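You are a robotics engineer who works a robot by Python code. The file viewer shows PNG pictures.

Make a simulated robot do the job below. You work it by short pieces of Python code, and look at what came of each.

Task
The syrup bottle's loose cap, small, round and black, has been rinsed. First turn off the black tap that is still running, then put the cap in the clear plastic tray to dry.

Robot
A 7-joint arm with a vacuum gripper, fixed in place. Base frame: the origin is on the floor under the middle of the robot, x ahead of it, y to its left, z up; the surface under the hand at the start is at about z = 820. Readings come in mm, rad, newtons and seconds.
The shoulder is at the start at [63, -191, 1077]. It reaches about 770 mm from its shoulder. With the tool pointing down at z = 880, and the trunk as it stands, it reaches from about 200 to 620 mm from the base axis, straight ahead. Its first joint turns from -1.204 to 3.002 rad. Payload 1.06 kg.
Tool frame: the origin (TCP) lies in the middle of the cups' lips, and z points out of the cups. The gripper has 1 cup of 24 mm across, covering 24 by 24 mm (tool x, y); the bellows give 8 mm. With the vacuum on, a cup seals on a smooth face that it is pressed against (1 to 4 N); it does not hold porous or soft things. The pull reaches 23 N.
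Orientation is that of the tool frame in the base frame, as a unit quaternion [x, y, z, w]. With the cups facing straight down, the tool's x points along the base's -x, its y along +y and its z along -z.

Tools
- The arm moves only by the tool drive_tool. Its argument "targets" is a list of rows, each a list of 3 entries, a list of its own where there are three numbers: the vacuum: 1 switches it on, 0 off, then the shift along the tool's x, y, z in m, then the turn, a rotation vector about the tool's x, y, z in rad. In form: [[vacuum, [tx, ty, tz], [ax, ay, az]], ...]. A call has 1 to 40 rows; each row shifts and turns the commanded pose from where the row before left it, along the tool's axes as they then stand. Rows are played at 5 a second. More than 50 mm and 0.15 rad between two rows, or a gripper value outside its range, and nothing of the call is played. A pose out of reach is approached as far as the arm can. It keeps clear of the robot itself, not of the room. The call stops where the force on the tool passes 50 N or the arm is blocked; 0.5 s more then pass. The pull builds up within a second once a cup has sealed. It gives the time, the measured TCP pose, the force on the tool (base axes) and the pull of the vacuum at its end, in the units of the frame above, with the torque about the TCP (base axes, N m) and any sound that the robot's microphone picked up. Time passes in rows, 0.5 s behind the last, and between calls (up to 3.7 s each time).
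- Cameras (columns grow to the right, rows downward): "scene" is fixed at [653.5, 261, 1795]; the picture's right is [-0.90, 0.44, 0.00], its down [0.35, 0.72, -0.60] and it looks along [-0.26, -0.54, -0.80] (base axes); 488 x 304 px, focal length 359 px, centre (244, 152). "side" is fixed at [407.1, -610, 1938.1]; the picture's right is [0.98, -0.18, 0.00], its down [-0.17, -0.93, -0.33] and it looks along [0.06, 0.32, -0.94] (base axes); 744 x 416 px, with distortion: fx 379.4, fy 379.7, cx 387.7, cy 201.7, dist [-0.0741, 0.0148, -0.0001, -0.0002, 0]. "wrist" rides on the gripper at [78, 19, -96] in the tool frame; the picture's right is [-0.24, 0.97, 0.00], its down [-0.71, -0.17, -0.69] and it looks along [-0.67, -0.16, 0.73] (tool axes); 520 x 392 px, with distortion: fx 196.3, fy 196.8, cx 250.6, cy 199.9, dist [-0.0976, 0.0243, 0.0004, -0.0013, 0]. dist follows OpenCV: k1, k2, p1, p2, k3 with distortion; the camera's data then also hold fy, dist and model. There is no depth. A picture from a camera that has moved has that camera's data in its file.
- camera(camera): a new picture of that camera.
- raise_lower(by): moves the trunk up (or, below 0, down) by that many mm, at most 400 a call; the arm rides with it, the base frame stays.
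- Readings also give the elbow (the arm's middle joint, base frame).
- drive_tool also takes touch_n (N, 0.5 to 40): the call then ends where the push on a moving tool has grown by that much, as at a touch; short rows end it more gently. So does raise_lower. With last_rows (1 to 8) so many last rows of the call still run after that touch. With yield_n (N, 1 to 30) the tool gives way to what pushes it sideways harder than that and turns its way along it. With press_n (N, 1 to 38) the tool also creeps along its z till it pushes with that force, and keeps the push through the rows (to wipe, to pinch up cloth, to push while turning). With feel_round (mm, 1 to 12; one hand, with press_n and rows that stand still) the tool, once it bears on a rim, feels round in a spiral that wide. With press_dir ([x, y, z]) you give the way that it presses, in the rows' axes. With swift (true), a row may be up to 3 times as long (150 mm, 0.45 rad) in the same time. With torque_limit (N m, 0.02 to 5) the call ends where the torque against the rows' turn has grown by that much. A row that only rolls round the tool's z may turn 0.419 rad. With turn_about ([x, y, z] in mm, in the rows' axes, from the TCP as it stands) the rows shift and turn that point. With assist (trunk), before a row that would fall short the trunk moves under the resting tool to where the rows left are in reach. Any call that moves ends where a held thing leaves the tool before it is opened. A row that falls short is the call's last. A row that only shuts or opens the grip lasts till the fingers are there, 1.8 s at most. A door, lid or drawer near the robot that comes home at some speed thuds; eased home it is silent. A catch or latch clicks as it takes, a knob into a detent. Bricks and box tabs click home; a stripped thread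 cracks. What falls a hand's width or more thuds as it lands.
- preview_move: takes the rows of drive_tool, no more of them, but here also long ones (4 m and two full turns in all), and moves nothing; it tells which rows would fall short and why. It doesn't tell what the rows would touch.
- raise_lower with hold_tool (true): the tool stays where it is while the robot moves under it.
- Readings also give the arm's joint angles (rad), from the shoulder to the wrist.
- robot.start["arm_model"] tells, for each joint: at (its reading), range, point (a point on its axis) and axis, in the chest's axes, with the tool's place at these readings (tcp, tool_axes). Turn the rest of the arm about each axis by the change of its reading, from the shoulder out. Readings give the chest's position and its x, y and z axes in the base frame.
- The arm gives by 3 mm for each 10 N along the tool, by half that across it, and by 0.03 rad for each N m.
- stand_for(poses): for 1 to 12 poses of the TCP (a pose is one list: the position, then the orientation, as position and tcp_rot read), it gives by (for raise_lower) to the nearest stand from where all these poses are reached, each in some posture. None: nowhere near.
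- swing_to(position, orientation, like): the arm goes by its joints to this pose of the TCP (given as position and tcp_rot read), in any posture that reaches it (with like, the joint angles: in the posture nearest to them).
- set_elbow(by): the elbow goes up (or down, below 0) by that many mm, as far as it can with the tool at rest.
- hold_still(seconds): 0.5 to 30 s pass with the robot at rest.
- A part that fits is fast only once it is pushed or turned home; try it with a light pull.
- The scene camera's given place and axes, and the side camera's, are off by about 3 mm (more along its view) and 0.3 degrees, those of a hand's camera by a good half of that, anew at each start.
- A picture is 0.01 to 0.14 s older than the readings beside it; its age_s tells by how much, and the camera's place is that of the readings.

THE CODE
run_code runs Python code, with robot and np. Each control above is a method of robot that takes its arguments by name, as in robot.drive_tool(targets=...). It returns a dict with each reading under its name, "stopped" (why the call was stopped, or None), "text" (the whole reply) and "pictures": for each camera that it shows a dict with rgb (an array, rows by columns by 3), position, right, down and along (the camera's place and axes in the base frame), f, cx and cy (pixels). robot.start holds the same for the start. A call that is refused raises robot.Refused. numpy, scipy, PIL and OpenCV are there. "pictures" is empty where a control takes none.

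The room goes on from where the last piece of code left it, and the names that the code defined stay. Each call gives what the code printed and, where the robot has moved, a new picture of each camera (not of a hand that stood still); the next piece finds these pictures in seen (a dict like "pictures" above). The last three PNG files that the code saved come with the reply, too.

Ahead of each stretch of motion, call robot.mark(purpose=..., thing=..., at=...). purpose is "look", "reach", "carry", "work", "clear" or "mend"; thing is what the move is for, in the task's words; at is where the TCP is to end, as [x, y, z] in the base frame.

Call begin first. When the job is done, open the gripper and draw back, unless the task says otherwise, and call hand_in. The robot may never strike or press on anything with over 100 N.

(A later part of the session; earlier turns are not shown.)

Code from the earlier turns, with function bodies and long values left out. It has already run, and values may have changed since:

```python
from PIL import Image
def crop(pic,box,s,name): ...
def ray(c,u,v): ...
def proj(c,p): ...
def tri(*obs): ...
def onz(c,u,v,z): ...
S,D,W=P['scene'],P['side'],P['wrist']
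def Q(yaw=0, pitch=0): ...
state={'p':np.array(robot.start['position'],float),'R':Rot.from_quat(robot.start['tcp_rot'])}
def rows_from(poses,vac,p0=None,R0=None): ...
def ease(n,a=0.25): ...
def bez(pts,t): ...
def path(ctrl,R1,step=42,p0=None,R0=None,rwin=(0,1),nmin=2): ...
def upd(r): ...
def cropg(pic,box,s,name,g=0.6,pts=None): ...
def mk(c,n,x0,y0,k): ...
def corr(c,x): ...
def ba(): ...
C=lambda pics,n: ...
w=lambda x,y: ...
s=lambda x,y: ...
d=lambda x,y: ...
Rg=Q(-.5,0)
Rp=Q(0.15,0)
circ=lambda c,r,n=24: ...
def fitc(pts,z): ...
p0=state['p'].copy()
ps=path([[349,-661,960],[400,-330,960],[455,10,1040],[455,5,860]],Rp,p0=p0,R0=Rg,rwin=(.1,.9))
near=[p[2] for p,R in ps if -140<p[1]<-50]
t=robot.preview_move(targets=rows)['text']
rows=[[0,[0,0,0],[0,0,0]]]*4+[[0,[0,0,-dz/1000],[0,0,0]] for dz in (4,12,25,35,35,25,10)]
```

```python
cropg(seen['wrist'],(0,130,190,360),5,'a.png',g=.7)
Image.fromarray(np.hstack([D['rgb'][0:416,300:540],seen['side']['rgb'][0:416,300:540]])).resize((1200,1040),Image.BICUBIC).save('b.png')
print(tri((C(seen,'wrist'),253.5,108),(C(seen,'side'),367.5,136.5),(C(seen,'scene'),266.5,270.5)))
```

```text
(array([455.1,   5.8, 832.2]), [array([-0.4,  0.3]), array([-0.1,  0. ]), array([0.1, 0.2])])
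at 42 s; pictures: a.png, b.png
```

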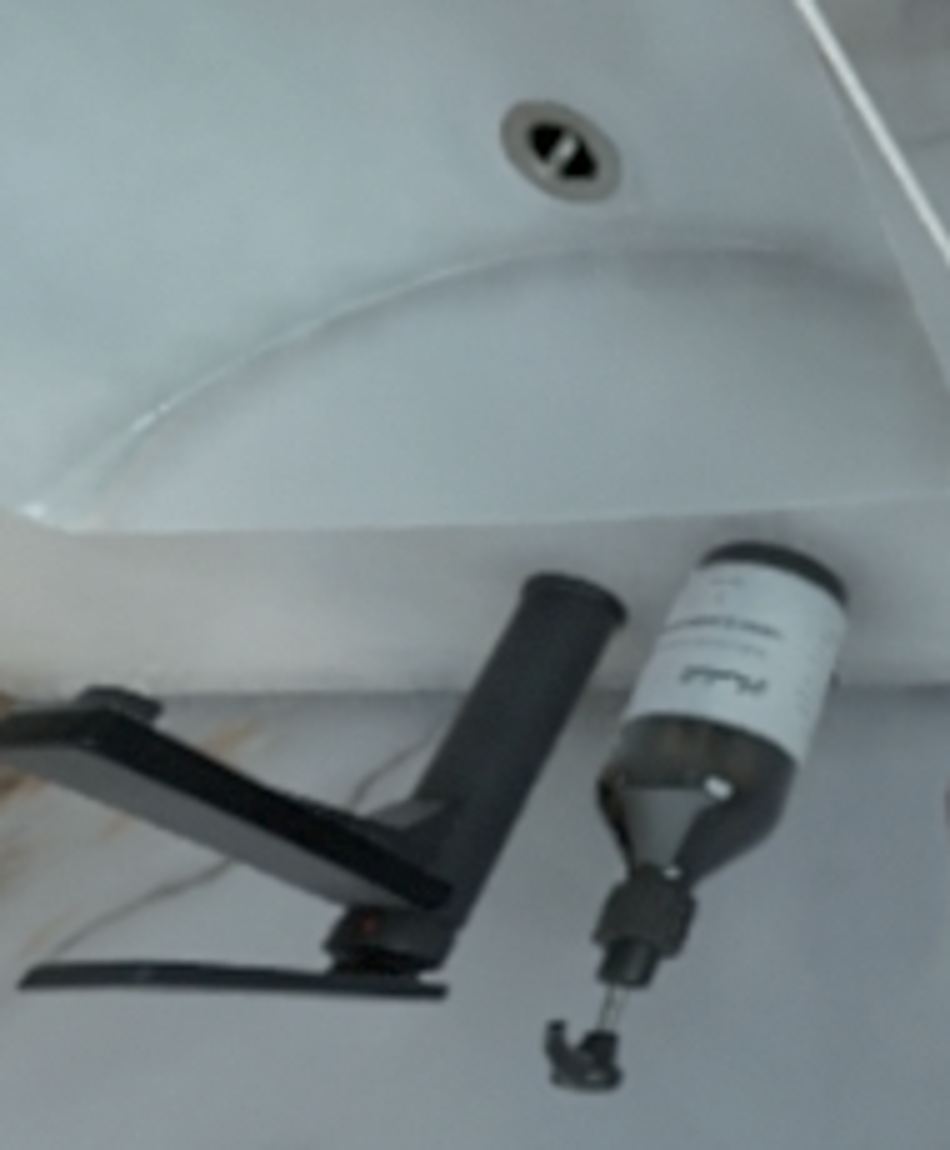

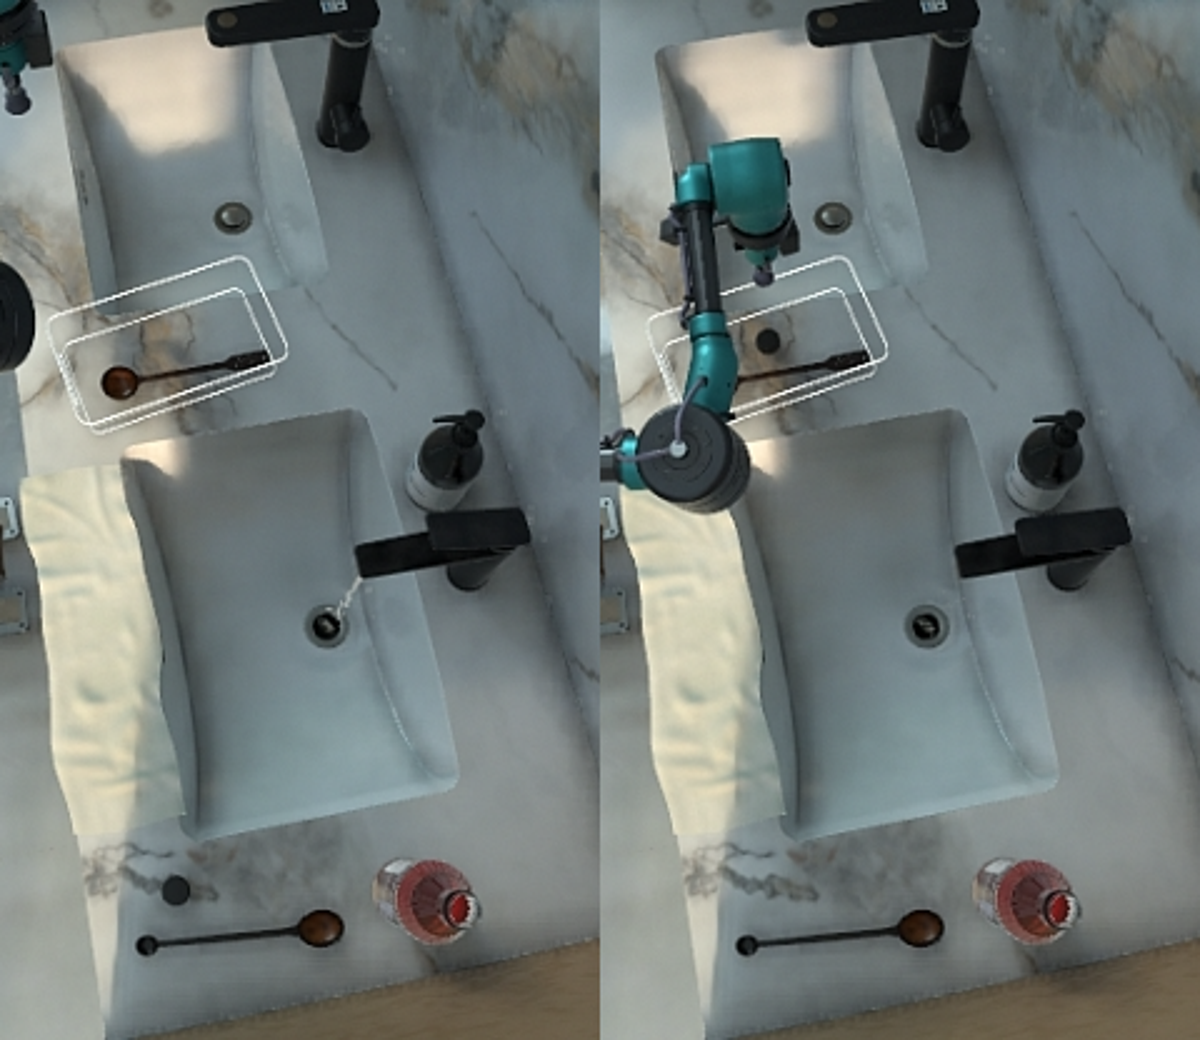

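Request:
hand_in()

```text
Handed in.
```

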